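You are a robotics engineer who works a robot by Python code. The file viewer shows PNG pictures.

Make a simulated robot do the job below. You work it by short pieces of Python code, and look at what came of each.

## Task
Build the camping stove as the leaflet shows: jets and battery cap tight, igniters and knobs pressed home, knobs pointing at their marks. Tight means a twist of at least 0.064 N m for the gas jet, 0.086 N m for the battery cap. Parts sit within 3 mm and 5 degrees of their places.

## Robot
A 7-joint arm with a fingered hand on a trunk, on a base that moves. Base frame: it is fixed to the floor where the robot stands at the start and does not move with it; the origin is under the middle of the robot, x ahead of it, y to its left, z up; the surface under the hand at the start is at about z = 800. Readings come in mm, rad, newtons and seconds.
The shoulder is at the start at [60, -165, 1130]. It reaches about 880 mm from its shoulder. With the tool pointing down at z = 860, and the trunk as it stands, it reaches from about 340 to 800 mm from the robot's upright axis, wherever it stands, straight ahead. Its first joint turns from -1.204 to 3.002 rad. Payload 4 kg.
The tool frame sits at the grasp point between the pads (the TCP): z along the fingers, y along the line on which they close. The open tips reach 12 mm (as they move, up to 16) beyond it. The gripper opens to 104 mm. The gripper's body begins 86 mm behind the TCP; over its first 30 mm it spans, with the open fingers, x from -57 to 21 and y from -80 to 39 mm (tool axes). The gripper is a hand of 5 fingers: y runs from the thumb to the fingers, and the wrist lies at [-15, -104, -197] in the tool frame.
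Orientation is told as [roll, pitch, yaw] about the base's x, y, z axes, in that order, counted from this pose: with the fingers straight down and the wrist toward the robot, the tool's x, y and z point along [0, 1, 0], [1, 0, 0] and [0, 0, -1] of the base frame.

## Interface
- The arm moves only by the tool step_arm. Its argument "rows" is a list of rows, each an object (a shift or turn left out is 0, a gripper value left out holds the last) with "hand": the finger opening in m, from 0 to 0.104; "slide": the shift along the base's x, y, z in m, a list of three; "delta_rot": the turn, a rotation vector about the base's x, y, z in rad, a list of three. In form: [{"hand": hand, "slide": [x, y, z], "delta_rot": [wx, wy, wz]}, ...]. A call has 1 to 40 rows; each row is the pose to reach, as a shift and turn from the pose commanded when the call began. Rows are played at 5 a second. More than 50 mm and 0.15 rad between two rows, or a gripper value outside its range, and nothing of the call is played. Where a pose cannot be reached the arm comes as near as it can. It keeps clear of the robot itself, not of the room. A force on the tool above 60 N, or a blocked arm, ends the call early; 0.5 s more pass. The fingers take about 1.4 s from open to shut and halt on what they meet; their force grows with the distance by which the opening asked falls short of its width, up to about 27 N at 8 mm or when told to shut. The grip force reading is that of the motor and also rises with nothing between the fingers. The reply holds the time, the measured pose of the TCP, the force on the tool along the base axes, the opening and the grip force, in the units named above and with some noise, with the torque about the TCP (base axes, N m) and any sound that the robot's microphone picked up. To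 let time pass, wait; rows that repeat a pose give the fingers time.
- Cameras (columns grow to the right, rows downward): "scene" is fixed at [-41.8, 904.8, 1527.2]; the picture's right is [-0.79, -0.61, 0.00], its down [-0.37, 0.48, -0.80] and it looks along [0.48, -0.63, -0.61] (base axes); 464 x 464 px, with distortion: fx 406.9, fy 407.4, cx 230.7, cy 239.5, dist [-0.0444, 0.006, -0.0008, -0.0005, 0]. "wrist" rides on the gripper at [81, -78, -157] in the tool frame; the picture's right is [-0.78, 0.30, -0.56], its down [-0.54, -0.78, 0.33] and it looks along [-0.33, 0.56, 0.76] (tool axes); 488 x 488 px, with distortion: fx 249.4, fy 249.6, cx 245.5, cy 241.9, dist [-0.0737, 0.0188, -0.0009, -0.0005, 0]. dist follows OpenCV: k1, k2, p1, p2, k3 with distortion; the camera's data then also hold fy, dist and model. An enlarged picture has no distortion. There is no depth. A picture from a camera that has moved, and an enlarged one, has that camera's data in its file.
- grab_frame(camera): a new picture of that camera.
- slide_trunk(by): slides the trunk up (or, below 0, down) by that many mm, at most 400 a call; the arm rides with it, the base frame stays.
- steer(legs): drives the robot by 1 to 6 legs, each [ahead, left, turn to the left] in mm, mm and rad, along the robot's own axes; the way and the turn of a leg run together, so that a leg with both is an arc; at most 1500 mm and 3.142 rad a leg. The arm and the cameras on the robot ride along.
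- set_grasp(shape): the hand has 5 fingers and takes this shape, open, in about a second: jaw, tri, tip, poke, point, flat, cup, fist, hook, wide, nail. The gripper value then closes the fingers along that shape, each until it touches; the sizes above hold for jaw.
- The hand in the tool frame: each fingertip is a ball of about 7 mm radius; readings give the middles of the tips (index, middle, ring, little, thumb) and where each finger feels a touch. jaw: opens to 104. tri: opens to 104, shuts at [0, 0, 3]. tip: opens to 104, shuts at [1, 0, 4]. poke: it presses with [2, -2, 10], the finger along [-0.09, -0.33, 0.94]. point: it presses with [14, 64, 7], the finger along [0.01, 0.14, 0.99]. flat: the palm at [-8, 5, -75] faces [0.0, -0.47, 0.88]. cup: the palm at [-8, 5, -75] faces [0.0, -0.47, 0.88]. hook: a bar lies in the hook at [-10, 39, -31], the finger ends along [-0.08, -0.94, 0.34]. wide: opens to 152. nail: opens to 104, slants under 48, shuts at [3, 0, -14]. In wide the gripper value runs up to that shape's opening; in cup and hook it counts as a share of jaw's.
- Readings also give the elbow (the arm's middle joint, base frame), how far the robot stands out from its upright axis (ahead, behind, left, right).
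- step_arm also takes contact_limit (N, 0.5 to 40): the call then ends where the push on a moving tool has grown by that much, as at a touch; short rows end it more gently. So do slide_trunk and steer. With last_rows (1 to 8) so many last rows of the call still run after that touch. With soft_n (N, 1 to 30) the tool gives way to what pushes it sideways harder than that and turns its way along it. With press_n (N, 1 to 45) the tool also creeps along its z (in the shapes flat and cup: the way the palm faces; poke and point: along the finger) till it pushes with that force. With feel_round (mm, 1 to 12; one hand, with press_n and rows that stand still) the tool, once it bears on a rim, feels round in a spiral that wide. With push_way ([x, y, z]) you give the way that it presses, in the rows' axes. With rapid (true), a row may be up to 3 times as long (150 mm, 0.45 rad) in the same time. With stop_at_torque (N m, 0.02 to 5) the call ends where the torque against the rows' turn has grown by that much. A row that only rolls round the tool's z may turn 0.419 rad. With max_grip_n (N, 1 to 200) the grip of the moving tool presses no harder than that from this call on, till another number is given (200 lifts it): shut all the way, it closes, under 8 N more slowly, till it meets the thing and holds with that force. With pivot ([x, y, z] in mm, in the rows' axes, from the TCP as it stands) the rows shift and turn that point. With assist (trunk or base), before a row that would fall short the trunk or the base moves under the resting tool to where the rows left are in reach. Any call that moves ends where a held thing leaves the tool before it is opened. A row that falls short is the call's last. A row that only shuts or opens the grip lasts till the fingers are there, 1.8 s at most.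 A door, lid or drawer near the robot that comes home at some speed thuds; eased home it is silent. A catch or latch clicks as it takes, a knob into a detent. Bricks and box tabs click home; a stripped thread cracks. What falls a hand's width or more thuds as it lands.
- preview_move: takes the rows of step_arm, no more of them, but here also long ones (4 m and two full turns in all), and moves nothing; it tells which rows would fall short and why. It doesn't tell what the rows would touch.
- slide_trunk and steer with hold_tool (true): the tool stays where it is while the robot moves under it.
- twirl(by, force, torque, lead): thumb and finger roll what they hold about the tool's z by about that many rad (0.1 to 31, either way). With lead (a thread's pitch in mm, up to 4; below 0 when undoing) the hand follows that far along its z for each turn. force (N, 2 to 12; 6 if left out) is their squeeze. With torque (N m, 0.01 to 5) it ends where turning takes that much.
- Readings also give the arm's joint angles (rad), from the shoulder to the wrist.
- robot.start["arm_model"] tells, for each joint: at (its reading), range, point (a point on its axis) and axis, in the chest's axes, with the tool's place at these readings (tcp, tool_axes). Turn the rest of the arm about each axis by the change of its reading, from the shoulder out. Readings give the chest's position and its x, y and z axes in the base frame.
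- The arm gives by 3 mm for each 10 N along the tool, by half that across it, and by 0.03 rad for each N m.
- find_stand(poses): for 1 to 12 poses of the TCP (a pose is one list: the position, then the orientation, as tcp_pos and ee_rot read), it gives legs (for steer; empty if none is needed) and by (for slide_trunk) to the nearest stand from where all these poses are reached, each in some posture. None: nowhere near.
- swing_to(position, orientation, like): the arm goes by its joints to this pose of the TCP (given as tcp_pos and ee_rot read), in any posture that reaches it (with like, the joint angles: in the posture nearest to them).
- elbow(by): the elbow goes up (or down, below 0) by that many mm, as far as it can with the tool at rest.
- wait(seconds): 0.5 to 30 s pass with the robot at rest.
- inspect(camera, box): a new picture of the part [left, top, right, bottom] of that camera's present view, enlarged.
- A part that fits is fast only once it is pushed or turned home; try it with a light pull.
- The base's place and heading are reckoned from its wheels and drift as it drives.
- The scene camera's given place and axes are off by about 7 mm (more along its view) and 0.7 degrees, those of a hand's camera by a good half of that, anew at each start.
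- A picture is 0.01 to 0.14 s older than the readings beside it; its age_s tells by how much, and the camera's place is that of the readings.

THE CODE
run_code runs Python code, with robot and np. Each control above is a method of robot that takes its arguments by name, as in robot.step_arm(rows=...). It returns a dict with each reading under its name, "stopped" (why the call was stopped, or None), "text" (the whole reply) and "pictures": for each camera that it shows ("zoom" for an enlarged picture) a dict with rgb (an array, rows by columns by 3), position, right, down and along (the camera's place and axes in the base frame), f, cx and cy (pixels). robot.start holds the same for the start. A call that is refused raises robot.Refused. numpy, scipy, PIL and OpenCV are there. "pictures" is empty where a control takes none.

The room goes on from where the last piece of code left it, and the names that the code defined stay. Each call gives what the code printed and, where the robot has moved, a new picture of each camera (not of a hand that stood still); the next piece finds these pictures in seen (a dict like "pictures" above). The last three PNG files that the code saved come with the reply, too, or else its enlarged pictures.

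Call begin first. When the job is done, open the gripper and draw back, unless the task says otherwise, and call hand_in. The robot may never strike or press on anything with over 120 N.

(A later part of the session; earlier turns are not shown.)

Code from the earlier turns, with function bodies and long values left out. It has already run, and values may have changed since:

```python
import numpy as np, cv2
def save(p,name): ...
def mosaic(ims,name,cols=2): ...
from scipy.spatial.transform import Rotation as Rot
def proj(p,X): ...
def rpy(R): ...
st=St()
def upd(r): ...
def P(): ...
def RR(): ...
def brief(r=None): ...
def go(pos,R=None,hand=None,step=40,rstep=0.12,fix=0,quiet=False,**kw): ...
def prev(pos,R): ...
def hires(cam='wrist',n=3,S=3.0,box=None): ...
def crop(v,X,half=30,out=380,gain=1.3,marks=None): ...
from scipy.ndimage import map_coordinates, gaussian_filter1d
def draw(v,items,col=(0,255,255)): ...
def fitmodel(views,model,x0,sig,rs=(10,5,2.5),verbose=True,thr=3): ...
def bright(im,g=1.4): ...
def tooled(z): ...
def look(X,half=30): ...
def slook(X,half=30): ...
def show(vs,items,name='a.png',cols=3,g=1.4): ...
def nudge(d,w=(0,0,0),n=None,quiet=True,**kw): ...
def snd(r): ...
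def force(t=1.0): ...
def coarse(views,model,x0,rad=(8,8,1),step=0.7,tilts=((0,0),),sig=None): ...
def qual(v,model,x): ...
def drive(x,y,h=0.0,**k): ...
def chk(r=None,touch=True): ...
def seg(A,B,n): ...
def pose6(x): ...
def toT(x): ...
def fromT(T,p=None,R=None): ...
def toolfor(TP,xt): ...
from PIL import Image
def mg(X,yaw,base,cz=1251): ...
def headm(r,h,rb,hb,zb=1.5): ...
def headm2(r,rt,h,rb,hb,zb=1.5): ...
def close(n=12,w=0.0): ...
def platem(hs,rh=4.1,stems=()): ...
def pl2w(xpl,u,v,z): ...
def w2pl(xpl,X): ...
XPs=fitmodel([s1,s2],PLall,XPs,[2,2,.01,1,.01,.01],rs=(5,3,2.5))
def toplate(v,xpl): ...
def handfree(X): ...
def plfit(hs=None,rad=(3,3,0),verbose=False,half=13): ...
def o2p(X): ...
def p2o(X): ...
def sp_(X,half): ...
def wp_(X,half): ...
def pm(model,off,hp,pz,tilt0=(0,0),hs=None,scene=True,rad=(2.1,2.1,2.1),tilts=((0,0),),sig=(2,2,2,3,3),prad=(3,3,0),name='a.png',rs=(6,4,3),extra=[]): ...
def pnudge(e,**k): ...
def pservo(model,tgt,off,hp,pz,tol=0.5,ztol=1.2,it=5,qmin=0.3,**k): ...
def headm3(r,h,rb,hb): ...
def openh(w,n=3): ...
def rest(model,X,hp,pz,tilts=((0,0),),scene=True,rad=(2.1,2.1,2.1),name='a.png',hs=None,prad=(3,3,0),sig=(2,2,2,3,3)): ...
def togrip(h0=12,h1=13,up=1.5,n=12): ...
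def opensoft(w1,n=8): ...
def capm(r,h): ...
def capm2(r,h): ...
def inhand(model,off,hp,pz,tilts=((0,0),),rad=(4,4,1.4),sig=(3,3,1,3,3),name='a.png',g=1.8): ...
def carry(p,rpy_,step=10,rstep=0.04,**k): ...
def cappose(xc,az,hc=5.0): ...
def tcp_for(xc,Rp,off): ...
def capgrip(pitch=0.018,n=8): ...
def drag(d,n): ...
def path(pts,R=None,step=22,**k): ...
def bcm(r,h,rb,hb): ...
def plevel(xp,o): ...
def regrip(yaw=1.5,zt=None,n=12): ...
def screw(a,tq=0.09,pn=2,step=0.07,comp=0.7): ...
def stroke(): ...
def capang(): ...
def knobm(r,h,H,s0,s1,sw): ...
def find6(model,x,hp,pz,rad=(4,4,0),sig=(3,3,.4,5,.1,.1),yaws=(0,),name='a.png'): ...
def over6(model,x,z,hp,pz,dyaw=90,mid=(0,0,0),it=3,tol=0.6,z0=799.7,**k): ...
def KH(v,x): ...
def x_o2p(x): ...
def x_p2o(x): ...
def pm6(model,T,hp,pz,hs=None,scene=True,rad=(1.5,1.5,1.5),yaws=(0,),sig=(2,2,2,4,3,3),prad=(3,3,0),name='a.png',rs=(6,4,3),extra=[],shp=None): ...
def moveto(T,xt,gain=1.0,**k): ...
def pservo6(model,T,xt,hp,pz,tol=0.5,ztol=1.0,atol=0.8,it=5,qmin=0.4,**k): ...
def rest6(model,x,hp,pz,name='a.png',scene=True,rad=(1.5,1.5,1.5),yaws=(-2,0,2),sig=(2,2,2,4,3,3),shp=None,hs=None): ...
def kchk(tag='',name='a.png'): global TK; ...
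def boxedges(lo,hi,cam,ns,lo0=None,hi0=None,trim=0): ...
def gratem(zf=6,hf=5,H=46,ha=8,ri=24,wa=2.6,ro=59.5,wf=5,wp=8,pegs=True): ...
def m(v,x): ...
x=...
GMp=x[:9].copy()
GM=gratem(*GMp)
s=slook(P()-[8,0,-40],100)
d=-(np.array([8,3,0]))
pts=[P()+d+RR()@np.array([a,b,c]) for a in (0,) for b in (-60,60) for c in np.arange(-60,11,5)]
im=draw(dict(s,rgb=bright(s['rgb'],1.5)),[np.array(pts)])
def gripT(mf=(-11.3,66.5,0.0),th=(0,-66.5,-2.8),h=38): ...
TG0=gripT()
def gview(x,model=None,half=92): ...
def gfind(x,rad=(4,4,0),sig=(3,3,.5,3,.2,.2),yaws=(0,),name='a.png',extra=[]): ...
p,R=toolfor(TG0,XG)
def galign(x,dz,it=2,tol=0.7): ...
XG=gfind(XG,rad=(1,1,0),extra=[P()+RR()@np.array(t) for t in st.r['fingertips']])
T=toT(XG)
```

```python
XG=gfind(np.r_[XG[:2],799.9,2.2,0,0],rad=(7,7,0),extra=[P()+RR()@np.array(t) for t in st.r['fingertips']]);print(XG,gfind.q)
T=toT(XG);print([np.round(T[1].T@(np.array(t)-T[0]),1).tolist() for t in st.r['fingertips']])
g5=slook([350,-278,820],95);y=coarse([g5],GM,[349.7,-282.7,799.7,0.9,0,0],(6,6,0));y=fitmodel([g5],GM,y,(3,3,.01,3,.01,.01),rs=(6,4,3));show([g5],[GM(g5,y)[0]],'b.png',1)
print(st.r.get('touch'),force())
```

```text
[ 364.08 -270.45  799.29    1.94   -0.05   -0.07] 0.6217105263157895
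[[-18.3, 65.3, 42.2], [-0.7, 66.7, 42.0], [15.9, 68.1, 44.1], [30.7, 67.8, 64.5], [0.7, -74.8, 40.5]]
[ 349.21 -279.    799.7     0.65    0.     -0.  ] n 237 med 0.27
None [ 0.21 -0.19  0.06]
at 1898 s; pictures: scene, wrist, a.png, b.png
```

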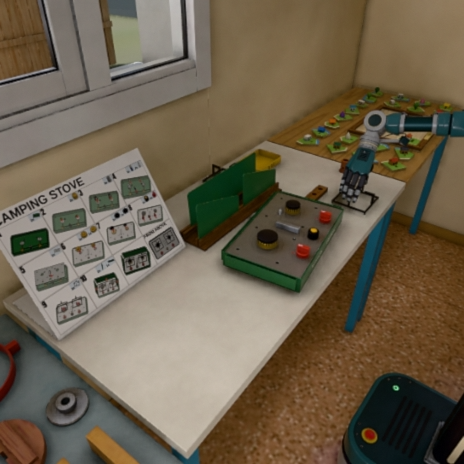

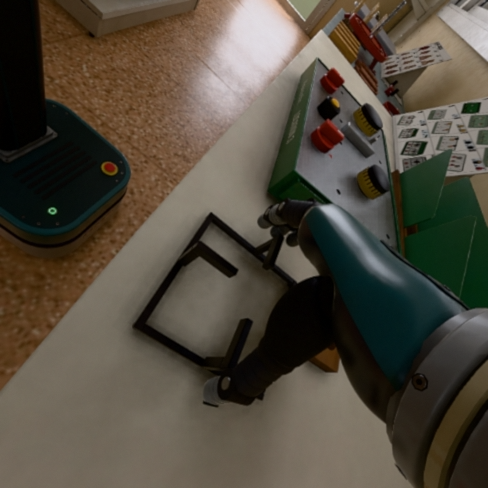

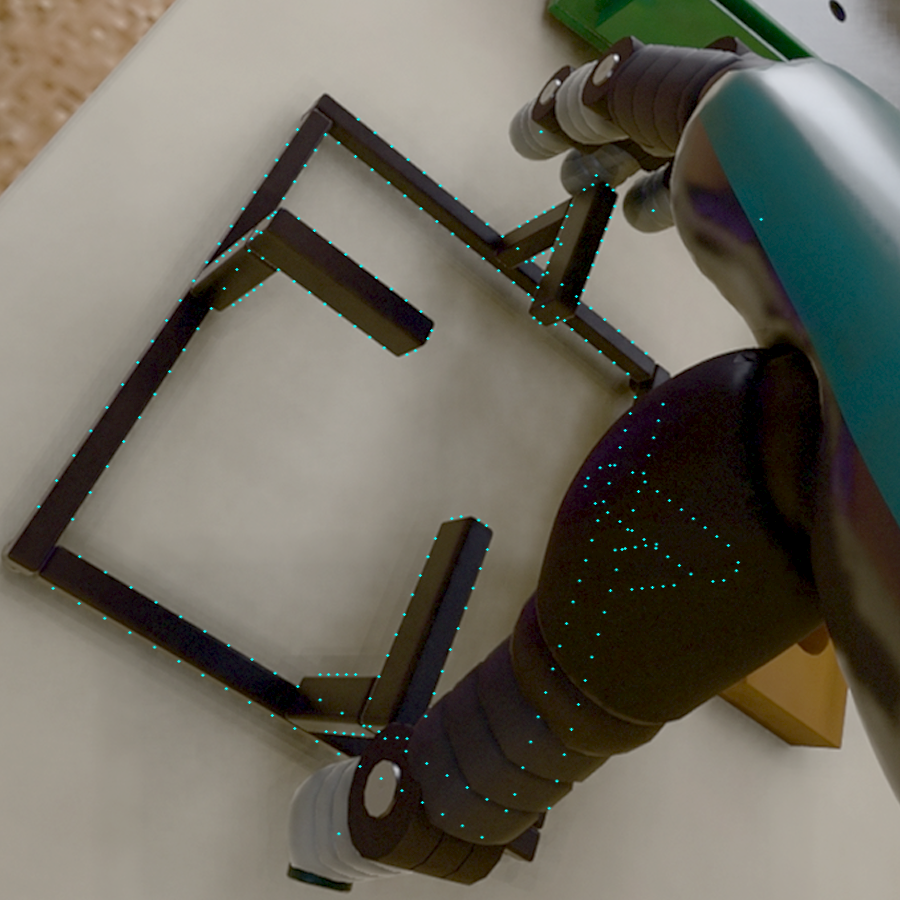

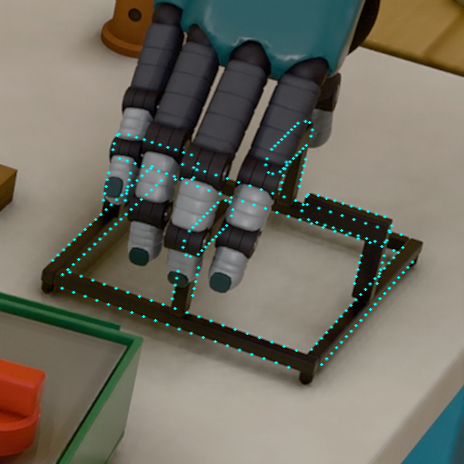

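```python
nudge([0,2,0])
r=upd(robot.step_arm(rows=[{'hand':w/1000} for w in (122,119,116,113,110,107,107,107,107)],max_grip_n=12));snd(r);brief();print(r['touch'],r['fingertips']);chk()
nudge([0,0,6],n=3,quiet=False);chk()
def gchk(tag='',x=None,name='a.png',rad=(2.4,2.4,1.6)):
    global TGc
    x=gfind(fromT(TGc) if x is None else x,rad=rad,sig=(3,3,2,3,3,3),name=name);TGc=toT(x)
    print(tag,x,'q %.2f'%gfind.q,'in tool',TGc[0],'F',st.r['mean force'],'w',st.r['width'],st.r['gripper_force'])
    print('    touch in grate',[None if t is None else np.round(TGc[1].T@(np.array(t)-TGc[0]),1).tolist() for t in st.r.get('touch') or []]);return x
xg=gchk('lift',XG+[0,-1,5,0,0,0],rad=(4,4,1.6))
```

```text
t 1901.8 p [357.7, -271.8, 836.5] rot [0.001, -0.025, 1.699] F [-0.9, 0.6, 1.7] T [0.13, -0.03, -0.02] w 115.2 g 11.9 stop None
[None, [-9.2, 64.0, -0.2], None, None, [-1.4, -54.1, -11.0]] [[6.7, 61.1, -0.9], [-11.6, 68.9, -0.1], [-27.8, 61.2, -0.3], [-42.9, 58.9, -20.0], [-1.3, -61.9, 0.4]]
t 1902.9 p [355.5, -272.1, 840.5] rot [0.001, -0.023, 1.699] F [0.3, 0.5, -2.0] T [-0.05, 0.0, 0.02] w 105.8 g 11.9 stop None
lift [ 360.09 -265.89  801.77    1.35   -0.68    1.25] q 0.63 in tool [-5.28  4.7  38.84] F [-0.08, -0.07, -2.4] w 112.2 5.6
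    touch in grate [None, [-1.8, 58.0, 40.7], None, None, [-0.3, -61.7, 48.4]]
at 1903 s; pictures: scene, wrist, a.png
```

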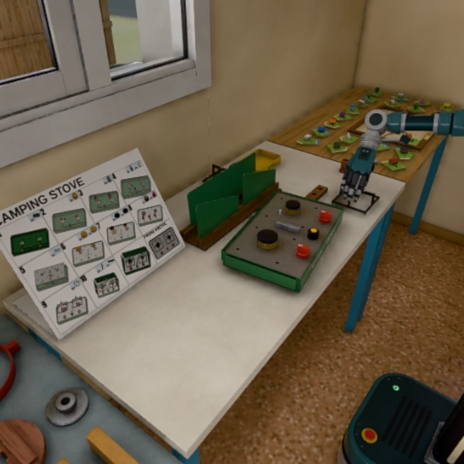

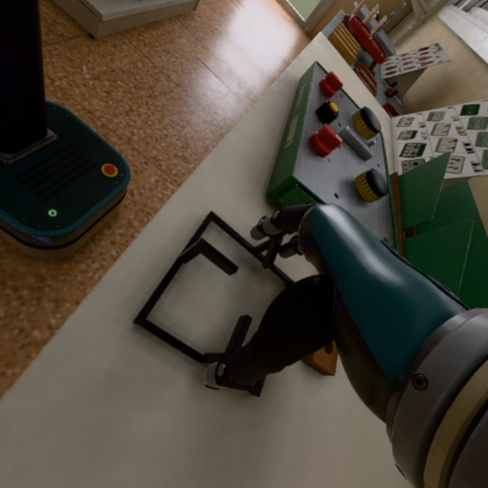

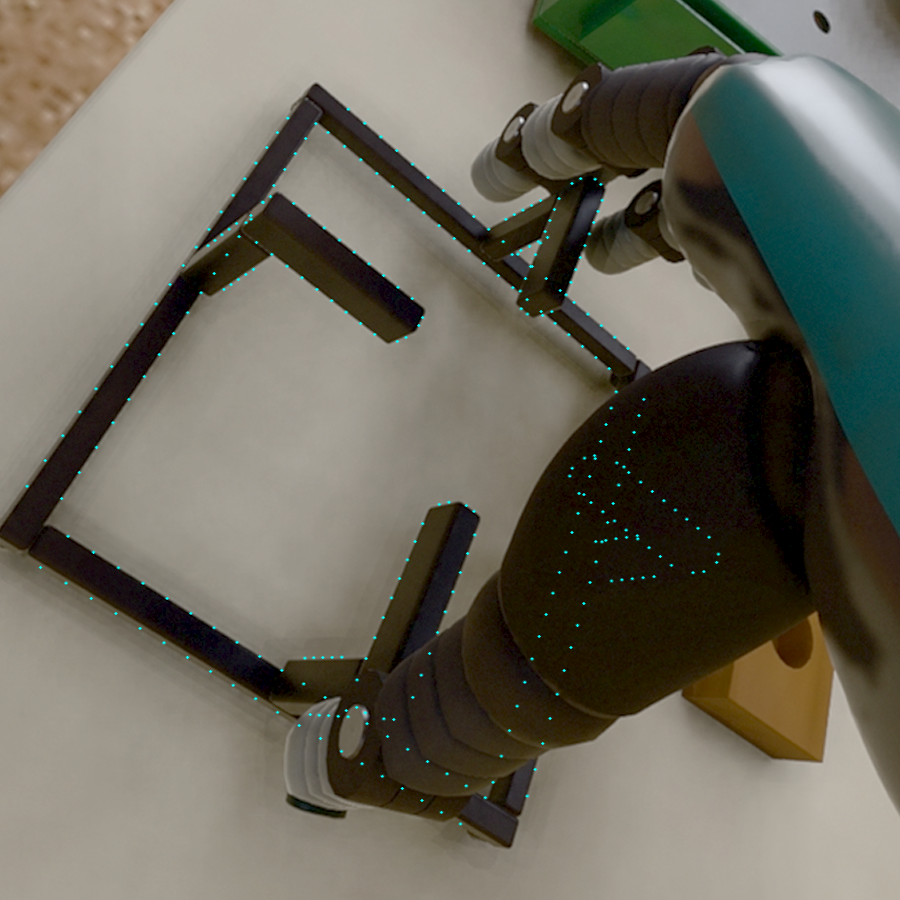

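```python
r=upd(robot.step_arm(rows=[{'hand':w/1000} for w in (103,99,96,96,96,96)],max_grip_n=14));snd(r);brief();print(r['touch'],r['fingertips']);chk()
xg=gchk('tight')
nudge([0,0,6],n=3);chk();xg=gchk('up')
path([P()+[10,-40,0]],step=12);chk();xg=gchk('jog1')
path([P()+[0,40,0]],Rot.from_rotvec([0,0,0.13]).as_matrix()@RR(),step=12);chk();xg=gchk('jog2')
```

```text
t 1904.8 p [355.6, -272.1, 841.0] rot [0.001, -0.019, 1.698] F [-0.1, 1.4, -1.3] T [-0.05, 0.0, -0.01] w 104.7 g 14.4 stop None
[None, [-10.6, 66.5, 0.6], None, None, [1.4, -52.1, -9.8]] [[5.5, 45.5, 5.9], [-11.3, 71.2, 0.9], [-26.9, 53.6, 1.2], [-43.2, 54.0, -16.7], [-0.5, -60.3, 0.3]]
tight [ 360.77 -262.72  799.54    0.85    0.42   -0.09] q 0.53 in tool [-6.36  7.87 41.51] F [-0.04, -0.4, -1.18] w 104.4 13.9
    touch in grate [None, [-1.7, 59.1, 41.0], None, None, [-0.3, -60.4, 50.9]]
up [ 362.79 -262.06  803.36    1.5     3.17   -0.06] q 0.58 in tool [-5.96  8.5  44.98] F [-0.81, -0.19, -0.13] w 104.1 14.3
    touch in grate [None, [-1.7, 58.5, 41.8], None, None, [1.5, -60.7, 50.2]]
t 1908.3 p [367.3, -312.3, 847.9] rot [-0.001, -0.017, 1.698] F [1.0, 1.2, 1.4] T [-0.14, 0.01, 0.03] w 104.9 g 13.7 stop None
   [None, [-10.4, 65.9, 0.7], None, None, [-0.6, -53.8, -2.5]]
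jog1 [ 372.69 -302.24  802.86    1.      3.15    0.06] q 0.57 in tool [-6.84  8.56 45.09] F [0.02, 1.19, 1.56] w 104.9 14.3
    touch in grate [None, [-1.8, 59.6, 42.1], None, None, [0.1, -61.6, 50.1]]
t 1910.3 p [367.5, -271.3, 848.0] rot [-0.001, -0.02, 1.824] F [-0.7, -0.2, 1.0] T [-0.24, -0.07, -0.04] w 101.1 g 14.4 stop None
   [None, [-9.7, 63.5, 2.5], None, None, [-0.5, -56.4, -2.5]]
jog2 [ 371.76 -262.06  802.15    8.44    3.01    0.35] q 0.63 in tool [-6.14  7.13 45.6 ] F [-0.41, -0.5, 0.73] w 103.2 13.6
    touch in grate [None, [-1.3, 58.7, 41.7], None, None, [0.1, -61.1, 50.5]]
at 1911 s; pictures: scene, wrist, a.png
```

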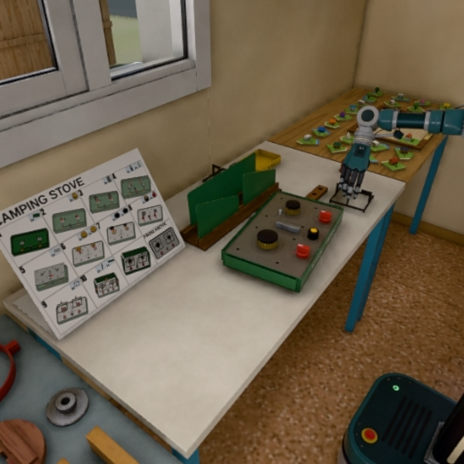

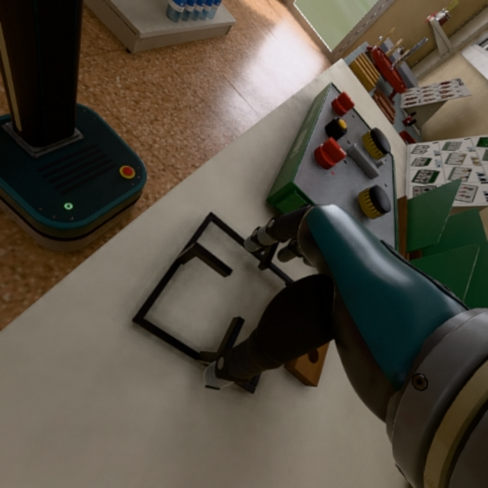

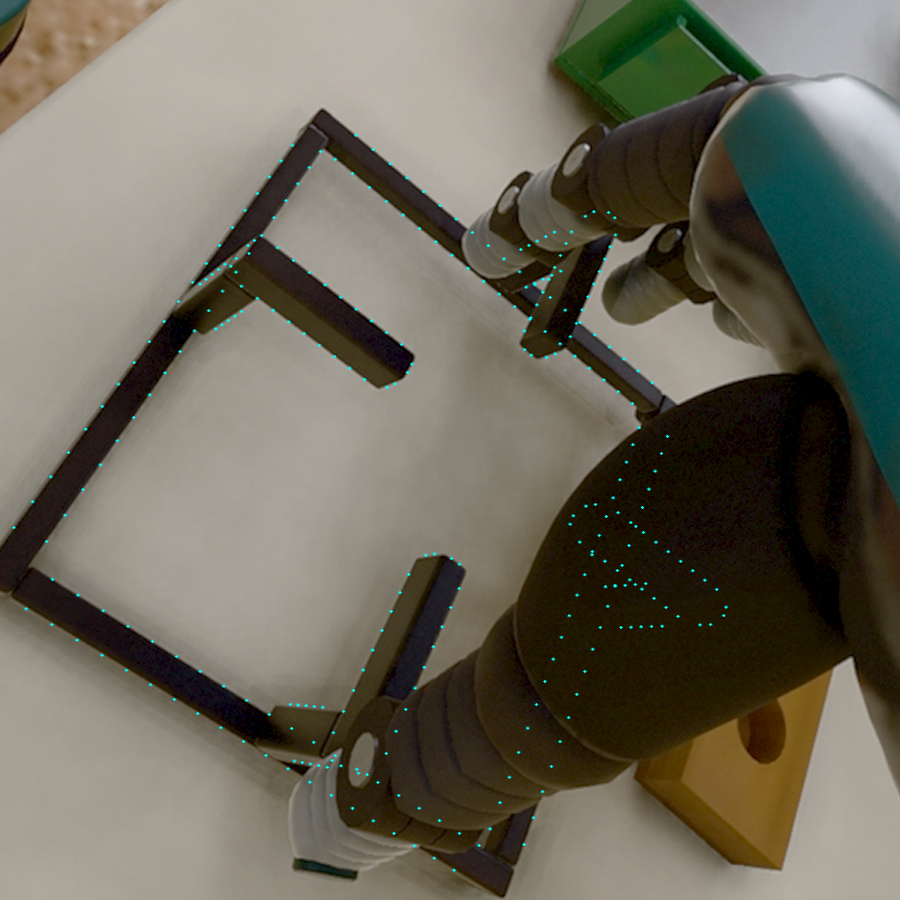

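```python
for i in range(3):
    upd(robot.wait(seconds=0.5));print(st.r['fingertips'],st.r['touch'],st.r['mean force'],st.r['torque'])
s=slook(P()+[-15,-8,0],85)
Image.fromarray(cv2.resize(bright(s['rgb'],1.8),(800,800),interpolation=cv2.INTER_CUBIC)).save('a.png')
save(dict(rgb=bright(look(P()+RR()@np.array([0,-58,-5]),28)['rgb'],1.8)),'b.png')
```

```text
[[5.7, 47.8, 5.7], [-11.6, 69.4, 1.9], [-26.9, 53.6, 1.2], [-43.2, 54.0, -16.7], [-0.3, -61.4, 1.1]] [None, [-11.3, 63.7, 2.0], None, None, [-0.2, -54.4, -2.6]] [0.34, -1.49, -0.01] [-0.16, -0.06, 0.01]
[[5.7, 47.8, 5.7], [-11.6, 69.4, 1.9], [-26.9, 53.6, 1.2], [-43.2, 54.0, -16.7], [-0.3, -61.4, 1.1]] [None, [-10.6, 64.0, 1.6], None, None, [-0.3, -55.8, -3.1]] [-0.4, -0.73, 0.01] [-0.17, -0.05, 0.0]
[[5.7, 47.8, 5.7], [-11.6, 69.4, 1.9], [-26.9, 53.6, 1.2], [-43.2, 54.0, -16.7], [-0.3, -61.4, 1.1]] [None, [-11.0, 64.0, 2.3], None, None, [0.0, -55.3, -3.2]] [0.05, -0.28, 0.07] [-0.2, -0.02, 0.0]
at 1912 s; pictures: scene, wrist, a.png, b.png
```

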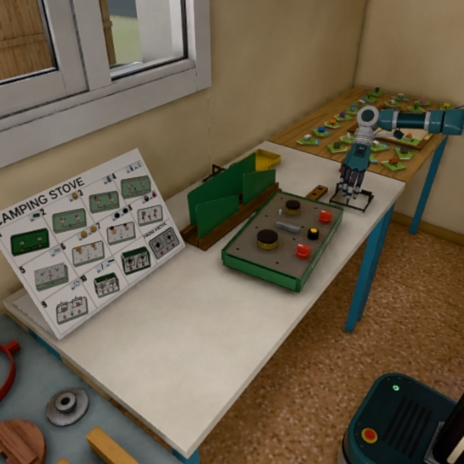

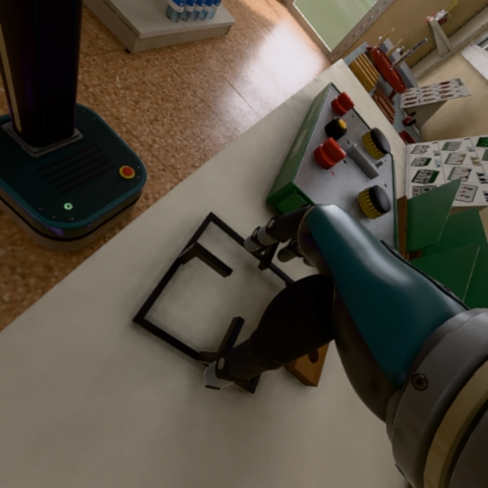

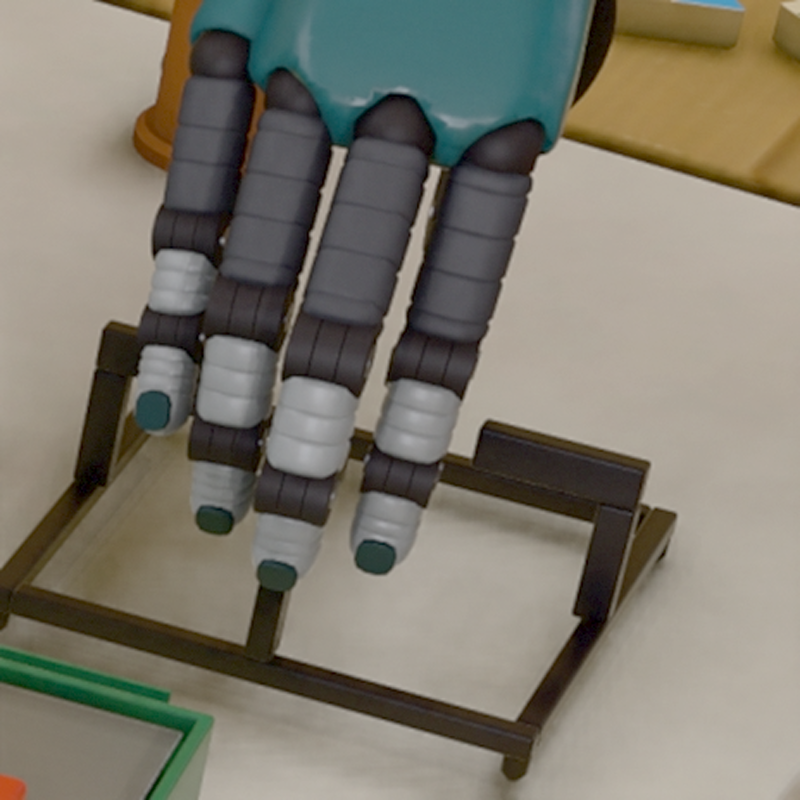

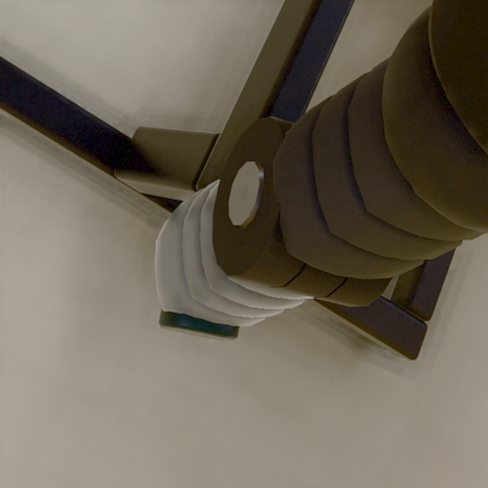

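```python
nudge([0,0,-7],n=5,contact_limit=4,quiet=False)
r=upd(robot.step_arm(rows=[{'hand':w/1000} for w in np.linspace(104,138,8)]+[{'hand':0.138}]*2));snd(r);brief()
nudge([0,0,15],contact_limit=3)
def gripT2(hm=43,ht=29,mf=(-11.4,70.5,0.5),th=(-0.4,-61,0.5)):
    mf=np.array(mf);th=np.array(th);d=(mf-th)/np.linalg.norm(mf-th);a=np.arcsin((hm-ht)/np.linalg.norm(mf-th))
    Z=np.array([0,0,-1.]);Z=Z-d*(Z@d);Z/=np.linalg.norm(Z)
    Y=d*np.cos(a)-Z*np.sin(a);Z=Z*np.cos(a)+d*np.sin(a);M=np.c_[np.cross(Y,Z),Y,Z]
    return (mf+th)/2-M@np.array([0,-0.9,(hm+ht)/2]),M
TG0=gripT2();print(TG0,[TG0[1].T@(np.array(t)-TG0[0]) for t in [(-11.4,70.5,0.5),(-0.4,-61,0.5)]])
TGhold=TG0;TG0=(TG0[0]-TG0[1]@np.array([0,2.5,0]),TG0[1])
XG=gfind(np.r_[xg[:2],799.9,xg[3],0,0],rad=(8,8,0),yaws=(-1.5,0,1.5));print(XG,gfind.q)
XG=galign(XG,14,1);XG=galign(XG,0,3)
T=toT(XG);print([np.round(T[1].T@(np.array(t)-T[0]),1).tolist() for t in st.r['fingertips']])
r=upd(robot.step_arm(rows=[{'hand':w/1000} for w in (132,128,124,120,116,112,108,104,100,100,100,100,100)],max_grip_n=8));snd(r);brief();print(r['touch'],r['fingertips']);chk()
xg=gchk('closed',XG+[0,2,0,0,0,0],rad=(5,5,0))
```

```text
t 1913.5 p [368.6, -272.1, 847.1] rot [-0.001, -0.018, 1.824] F [1.0, -0.7, 3.6] T [-0.33, -0.06, 0.01] w 101.6 g 13.8 stop stopped in row 4: the force on the tool changed by as much as was asked; the commanded pose now lies on the row's line, as far along as the tool got
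t 1917.1 p [367.9, -272.0, 845.3] rot [-0.002, -0.027, 1.825] F [0.1, -0.1, 0.6] T [-0.02, -0.01, 0.0] w 137.8 g 0.1 stop None
(array([-5.66,  1.84, 36.39]), array([[-1.  , -0.08, -0.01],
       [-0.08,  0.99,  0.11],
       [ 0.  ,  0.11, -0.99]])) [array([-0.  , 64.71, 43.  ]), array([ -0.  , -66.51,  29.  ])]
[ 371.72 -265.83  799.46    8.45    0.12   -0.07] 0.7269736842105263
  grate [ 374.41 -265.37  799.63    8.53   -0.03   -0.03] q 0.71 e [-0.69 -1.57  0.78] w [ 0.01 -0.   -0.01]
  grate [ 373.85 -266.03  799.6     8.39   -0.09   -0.03] q 0.62 e [-0.26 -1.18 -0.26] w [-0.  0.  0.]
  grate [ 373.91 -265.6   799.      8.47   -0.03   -0.07] q 0.62 e [-0.43  0.3   0.53] w [-0.    0.   -0.01]
[[-17.6, 68.3, 51.1], [-0.4, 71.5, 50.8], [16.8, 72.9, 54.9], [32.0, 66.3, 72.6], [2.2, -81.3, 35.9]]
t 1927.4 p [369.4, -270.1, 834.9] rot [-0.013, -0.106, 1.809] F [0.0, -0.7, 2.0] T [-0.03, -0.02, -0.02] w 117.6 g 8.2 stop None
[None, [-11.3, 65.2, -1.3], None, None, [-0.3, -52.6, -20.1]] [[5.9, 61.3, 0.3], [-10.6, 69.3, -2.0], [-27.4, 62.7, -0.9], [-43.2, 60.1, -21.2], [0.2, -61.9, 0.0]]
closed [ 373.09 -262.93  798.79    8.17   -0.05   -0.13] q 0.66 in tool [-5.    2.21 36.52] F [-0.06, -0.71, 2.21] w 117.5 7.6
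    touch in grate [None, [0.3, 58.0, 44.4], None, None, [0.7, -61.3, 50.5]]
at 1928 s; pictures: scene, wrist, a.png
```

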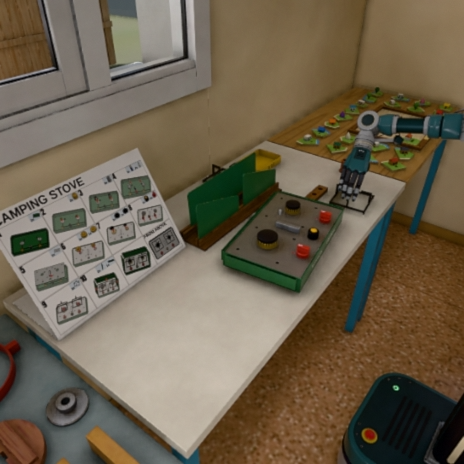

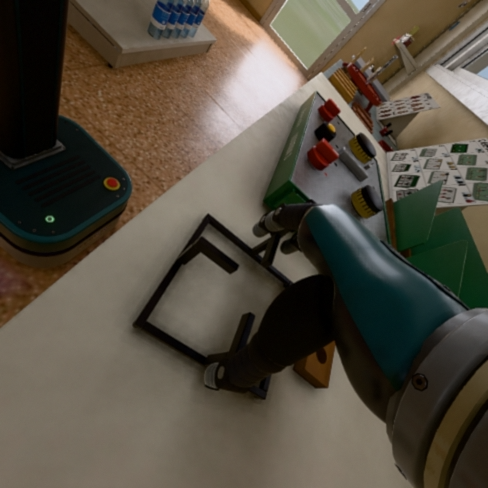

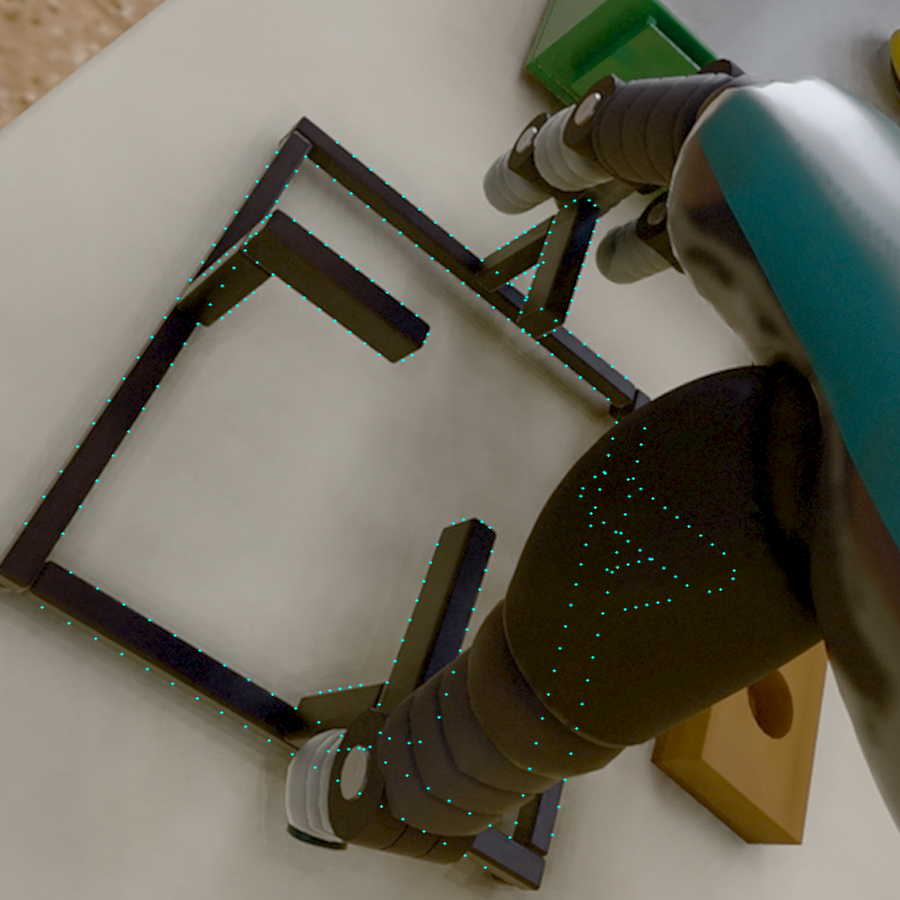

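```python
nudge([0,0,9],n=3);chk();xg=gchk('up')
path([P()+[0,-40,0]],step=12);chk();xg=gchk('jog1')
path([P()+[0,40,0]],step=12);chk();xg=gchk('jog2');print(st.r['fingertips'])
```

```text
up [ 372.16 -262.49  806.49    8.26    0.74   -0.08] q 0.68 in tool [-5.2   2.02 38.81] F [0.06, 0.22, -2.17] w 116.2 8.3
    touch in grate [None, [0.3, 58.2, 46.3], None, None, [0.7, -60.9, 40.1]]
t 1930.8 p [370.5, -311.7, 846.0] rot [-0.014, -0.107, 1.809] F [-0.2, 0.1, -1.5] T [0.01, 0.05, 0.02] w 115.4 g 8.4 stop None
   [None, [-10.5, 66.1, -1.4], None, None, [0.2, -53.0, -6.2]]
jog1 [ 376.67 -303.15  806.36    8.41    0.92    0.21] q 0.43 in tool [-10.66   2.84  39.4 ] F [0.06, -0.12, -2.69] w 115.4 8.0
    touch in grate [None, [-6.5, 59.4, 46.5], None, None, [-6.5, -60.5, 40.2]]
t 1932.7 p [369.1, -270.9, 845.2] rot [-0.011, -0.107, 1.81] F [-0.9, 0.0, -2.1] T [0.01, 0.0, 0.01] w 115.4 g 7.4 stop None
   [None, [-10.2, 66.4, -2.0], None, None, [0.0, -53.5, -5.9]]
jog2 [ 377.5  -261.13  805.74    8.51    0.7     1.09] q 0.42 in tool [-10.18   3.3   40.16] F [0.15, 0.4, -2.06] w 114.8 8.2
    touch in grate [None, [-4.3, 58.3, 46.3], None, None, [-5.6, -61.4, 40.5]]
[[6.4, 59.2, 1.1], [-12.2, 71.2, -0.9], [-26.3, 60.6, 0.4], [-42.9, 56.9, -20.2], [-0.5, -59.6, 0.5]]
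at 1933 s; pictures: scene, wrist, a.png
```

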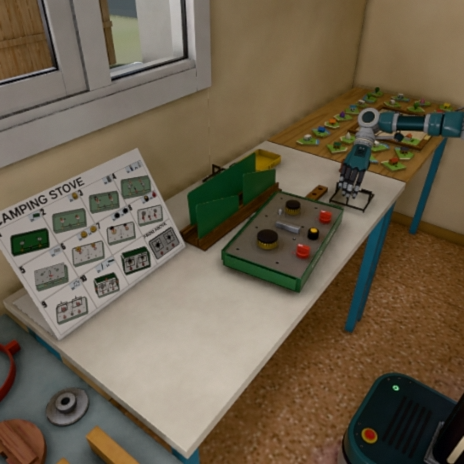

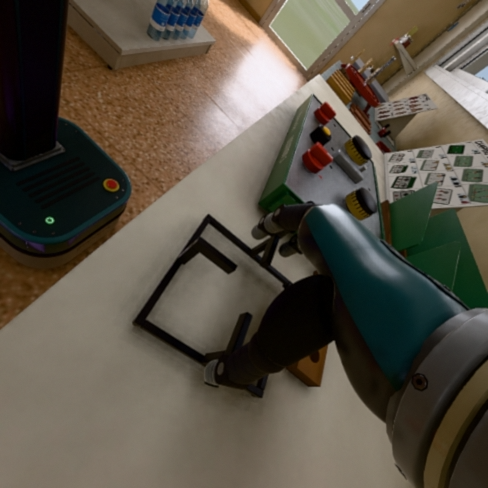

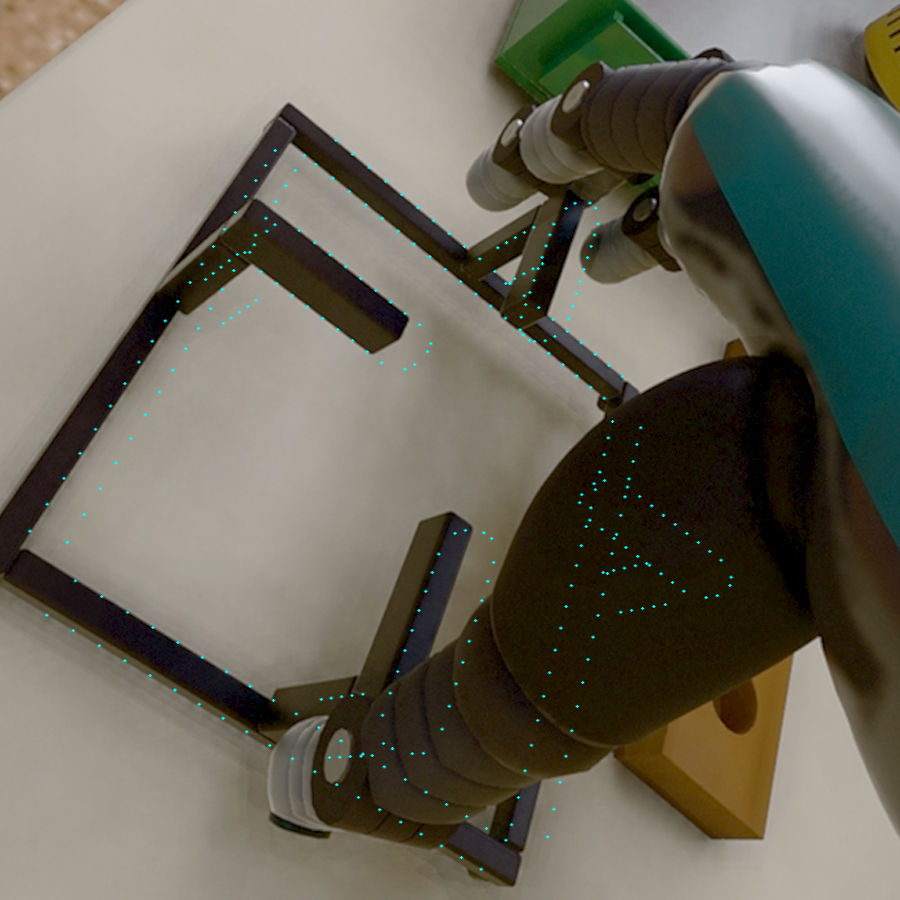

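```python
zf,hf,Hh,ha,ri,wa,ro,wf,wp=GMp
CL=[]
for k in range(4):
    Q=Rot.from_rotvec([0,0,k*np.pi/2]).as_matrix()
    CL+=[seg([ro-wf/2,-55,zf+hf/2],[ro-wf/2,55,zf+hf/2],16)[0]@Q.T,seg([ri,0,Hh-ha/2],[ro,0,Hh-ha/2],10)[0]@Q.T,seg([ro-wp/2,0,12],[ro-wp/2,0,40],6)[0]@Q.T]
CL=np.vstack(CL)
def gcoarse(vs,x0,rad,yaws=(0,),step=0.8):
    g=[np.arange(-r,r+1e-6,step) if r>=step else np.zeros(1) for r in rad];offs=np.stack(np.meshgrid(*g),-1).reshape(-1,3);b=(1e9,None)
    ims=[]
    for v in vs:
        px=v['f']/np.dot(x0[:3]-v['position'],v['along']);gr=np.log(v['rgb'].astype(np.float32).mean(2)+12)
        ims.append(cv2.GaussianBlur(gr,(0,0),1.6*px)-cv2.GaussianBlur(gr,(0,0),8*px))
    for a in yaws:
        x=np.array(x0,float);x[3]+=a;X=CL@pose6(x).T+x[:3];s=0
        for v,im in zip(vs,ims):
            uv=proj(v,(X[None]+offs[:,None]).reshape(-1,3));s=s+map_coordinates(im,[uv[:,1],uv[:,0]],order=1,mode='constant').reshape(len(offs),-1).mean(1)
        s=s+0.003*((offs/np.maximum(rad,1e-3))**2).sum(1);k=s.argmin()
        if s[k]<b[0]: x[:3]+=offs[k];b=(s[k],x)
    return b[1]
def gfind(x,rad=(4,4,0),sig=(3,3,.5,3,.2,.2),yaws=(0,),name='a.png',extra=[]):
    upd(robot.wait(seconds=0.5));v=gview(x)
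    x=gcoarse([v],x,rad,yaws);x=fitmodel([v],GM,x,sig,rs=(7,5,3),verbose=False);gfind.q=qual(v,GM,x);gfind.v=v
    show([v],[GM(v,x)[0]]+extra,name,1,g=1.8);return x
xg=gchk('refit',xg+[-5,0,0,0,0,-1],rad=(4,4,1.6))
```

```text
refit [ 372.04 -262.35  806.02    8.24    0.79    0.2 ] q 0.65 in tool [-4.59  3.42 39.82] F [0.25, 0.12, -2.4] w 114.6 7.3
    touch in grate [None, [-0.5, 58.8, 46.3], None, None, [0.6, -60.2, 41.7]]
at 1934 s; pictures: scene, wrist, a.png
```

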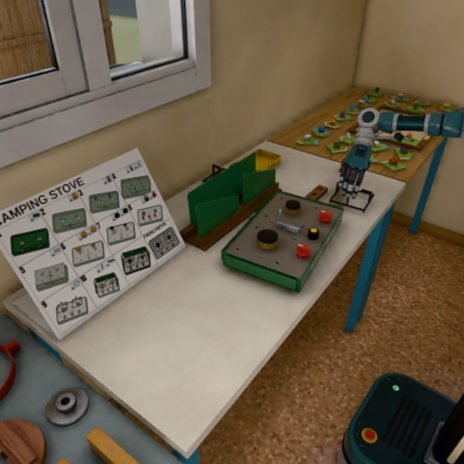

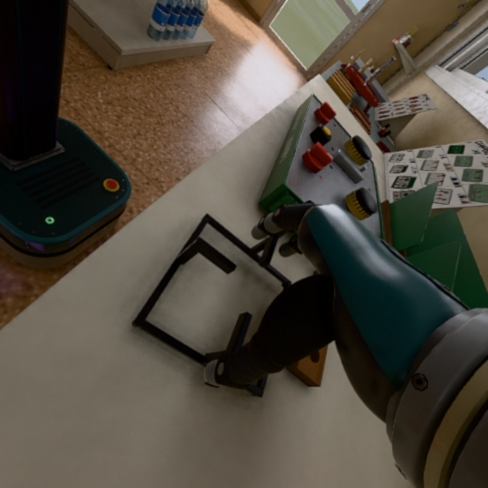

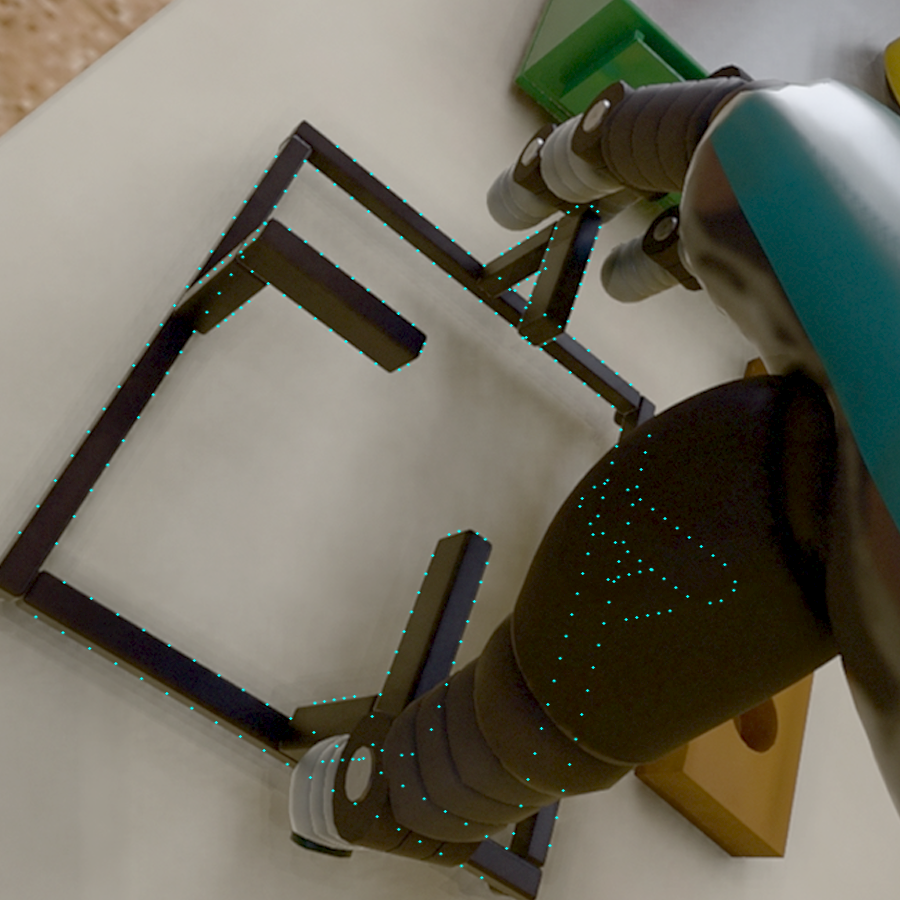

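```python
st.xpl=np.r_[XPs[:3]+[8,6,-1],9.9,0,0]
plfit(rad=(8,8,0),verbose=True);print(plfit.info)
def gpm(name='a.png',rad=(2.4,2.4,1.6),hs=None,sig=(2,2,2,2,2,2),prad=(3,3,0)):
    global TGc
    upd(robot.wait(seconds=0.5));plfit(hs,prad)
    x0=x_o2p(fromT(TGc));vs=[toplate(gview(fromT(TGc)),st.xpl),sp_(x0[:3]+[0,0,18],88)]
    x=gcoarse(vs,x0,rad);x=fitmodel(vs,GM,x,sig,rs=(7,5,3),verbose=False);TGc=toT(x_p2o(x));gpm.q=[round(qual(v,GM,x),2) for v in vs];gpm.vs=vs
    print('  grate',x,'in tool',TGc[0],'F',st.r['mean force'],'q',np.array(gpm.q),'holes',np.array(list(plfit.info.values())))
    print('    touch in grate',[None if t is None else np.round(TGc[1].T@(np.array(t)-TGc[0]),1).tolist() for t in st.r.get('touch') or []])
    mosaic([draw(dict(v,rgb=bright(v['rgb'],1.8)),[GM(v,x)[0]]) for v in vs[:1]]+[cv2.resize(draw(dict(vs[1],rgb=bright(vs[1]['rgb'],1.8)),[GM(vs[1],x)[0]]),(900,900))],name,2);return x
print(x_o2p(xg))
pts=[toolfor(TGc,x_p2o(np.array([u,v,z,0,0,0.]))) for u,v,z in [(-60,-300,868),(0,-215,882),(0,-90,882)]]
print([p for p,R in pts],rpy(pts[-1][1]),prev(*pts[-1]))
path([P()+[0,0,25]]+[p for p,R in pts],pts[-1][1],step=28);chk()
xg=gpm(rad=(4,4,2.4),prad=(6,6,0))
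```

```text
[442.01  75.54 848.47  10.02   0.03   0.04] n 230 med 0.45
{(-57, 147): np.float64(0.06), (-57, 33): np.float64(0.06), (-57, -33): np.float64(0.06), (57, 147): np.float64(0.21), (57, 33): np.float64(0.03)}
[-127.68 -320.58  806.67   -1.78    0.78    0.02]
[array([ 432.26, -238.56,  906.6 ]), array([ 476.56, -144.42,  920.61]), array([454.8 , -21.33, 920.69])] [-0.01 -0.09  1.84] every row is in reach
fingertips at the last pose, as now bent (base frame): [[432.0, 33.0, 925.0], [446.0, 49.0, 928.0], [464.0, 43.0, 926.0], [481.0, 42.0, 946.0], [469.0, -80.0, 914.0]]
t 1937.7 p [454.9, -21.8, 919.7] rot [-0.005, -0.101, 1.834] F [0.1, -0.2, -3.0] T [-0.03, 0.02, 0.03] w 114.6 g 8.1 stop None
   [None, [-10.6, 66.2, -1.5], None, None, [-0.2, -53.3, -7.1]]
  grate [ -0.33 -88.45 882.52  -0.4   -0.04  -0.19] in tool [-4.94  3.12 39.87] F [-0.18, 0.28, -2.42] q [0.63 0.79] holes [0.02 0.06 0.14 0.11 0.22]
    touch in grate [None, [0.2, 58.5, 47.6], None, None, [1.0, -61.7, 41.5]]
at 1938 s; pictures: scene, wrist, a.png
```

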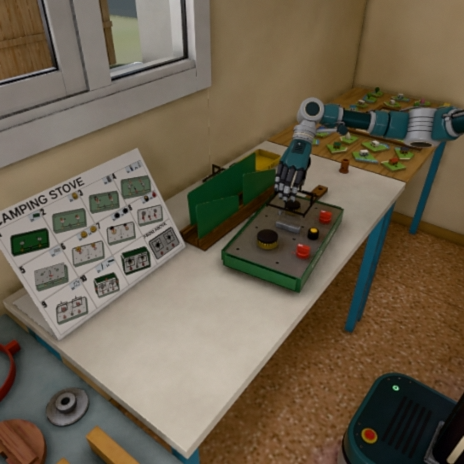

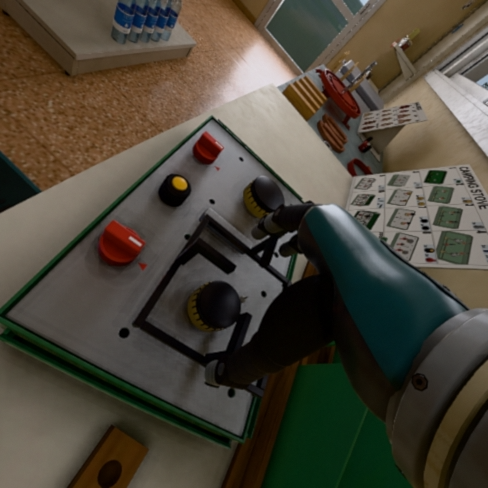

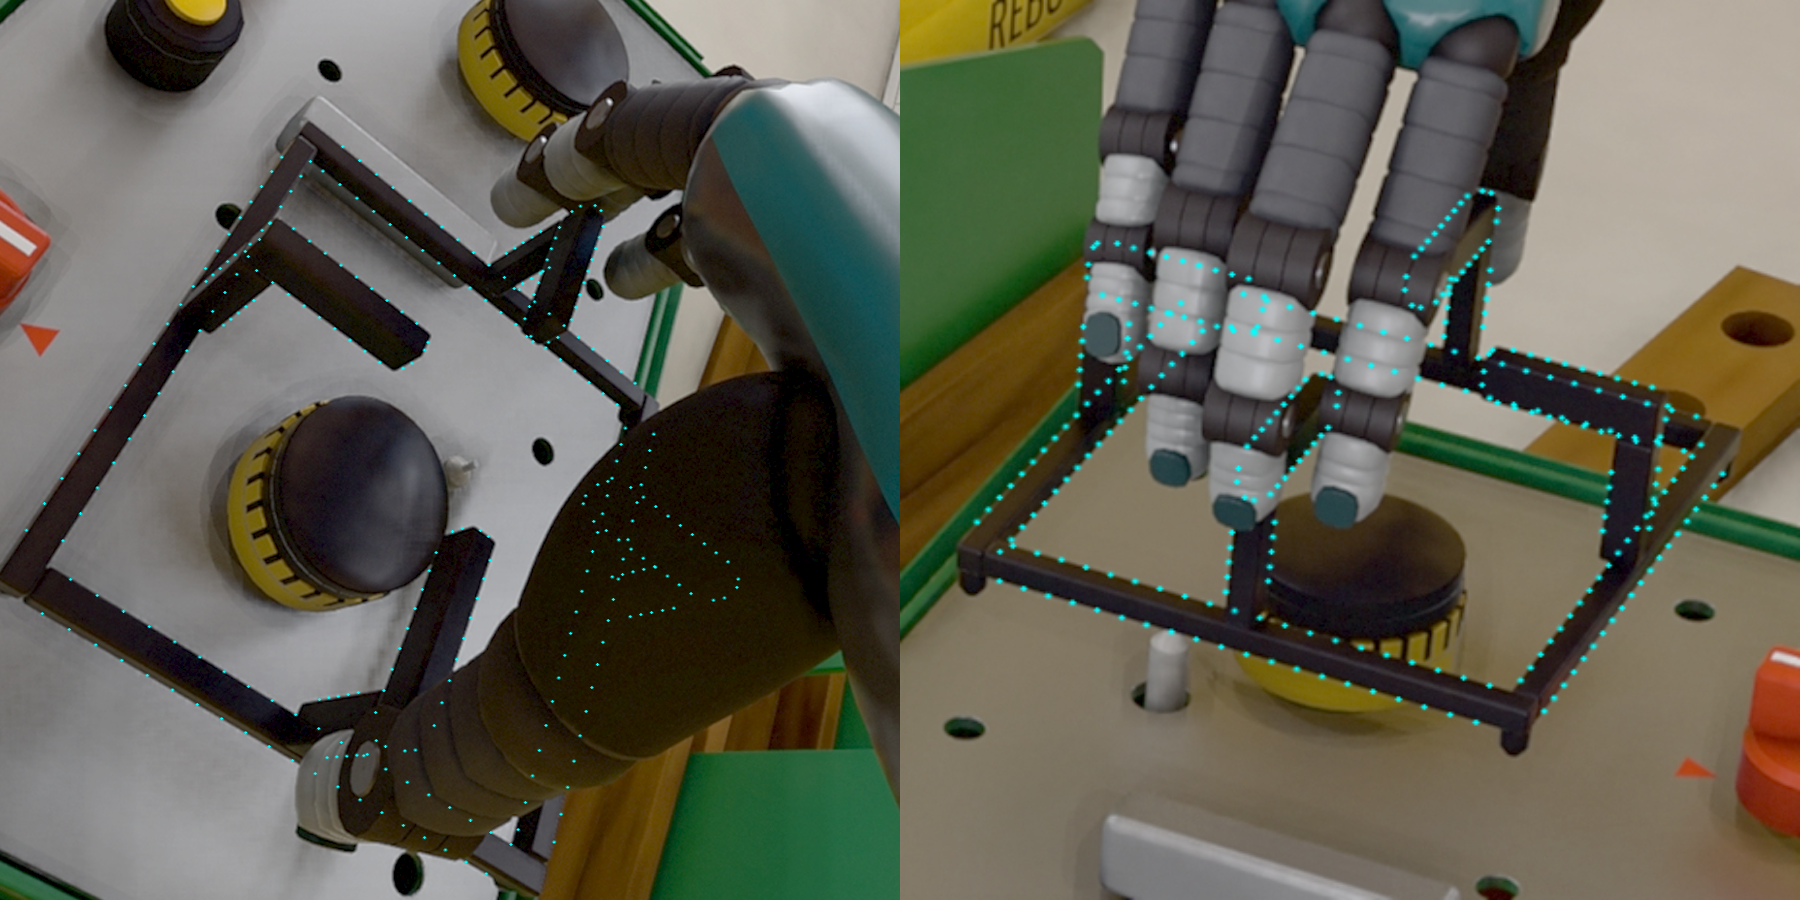

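```python
def gservo(tg,tol=0.6,it=4,**k):
    tg=np.array(tg,float)
    for i in range(it):
        moveto(TGc,tg,0.85 if i and np.linalg.norm(e[:3])<2.5 else 1,contact_limit=3);chk()
        x=gpm(**k);e=tg-x
        if min(gpm.q)<0.45: raise RuntimeError('poor')
        if np.linalg.norm(e[:2])<tol and abs(e[2])<1.2 and abs(e[3])<0.45 and np.abs(e[4:]).max()<0.7: break
    return x
xg=gservo([0,-90,852.5,0,0,0])
r=nudge([0,0,-12],n=9,contact_limit=3,quiet=False)
xg=gpm()
```

```text
grate [ -0.5  -90.69 851.1    0.2    0.04   0.18] in tool [-4.73  3.09 39.94] F [0.28, 0.02, -2.58] q [0.65 0.71] holes [0.06 0.1  0.23 0.09 0.28]
    touch in grate [None, [-0.0, 58.9, 47.2], None, None, [0.6, -61.3, 41.4]]
  grate [  0.26 -89.58 852.36   0.87  -0.02  -0.46] in tool [-5.4   2.94 40.04] F [-0.14, -0.16, -2.18] q [0.58 0.71] holes [0.04 0.1  0.29 0.09 0.21]
    touch in grate [None, [-0.5, 60.1, 46.0], None, None, [0.7, -61.0, 41.3]]
  grate [ -1.08 -90.89 852.03  -0.64   0.13   0.17] in tool [-4.76  2.78 39.82] F [0.21, -0.18, -2.29] q [0.64 0.74] holes [0.04 0.09 0.27 0.12 0.04 0.42]
    touch in grate [None, [-0.2, 60.4, 45.8], None, None, [1.7, -60.7, 41.5]]
  grate [ -0.37 -91.74 851.18   0.79   0.17   0.72] in tool [-4.83  1.28 40.86] F [0.04, 0.22, -2.22] q [0.53 0.73] holes [0.04 0.08 0.22 0.28 0.26]
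    touch in grate [None, [-0.1, 58.6, 46.7], None, None, [0.1, -61.3, 48.3]]
t 1947.1 p [455.4, -21.4, 882.7] rot [-0.003, -0.095, 1.84] F [0.8, 1.7, -2.4] T [-0.01, 0.01, -0.06] w 114.2 g 8.2 stop stopped in row 9: the force on the tool changed by as much as was asked; the commanded pose now lies on the row's line, as far along as the tool got
  grate [  0.68 -90.94 843.53   0.06   0.01   0.  ] in tool [-5.38  0.96 39.85] F [0.54, 1.22, -1.49] q [0.57 0.71] holes [0.04 0.06 0.31 0.38 0.03 0.43]
    touch in grate [None, [-0.1, 59.1, 46.6], None, None, [0.3, -60.5, 47.2]]
at 1948 s; pictures: scene, wrist, a.png
```

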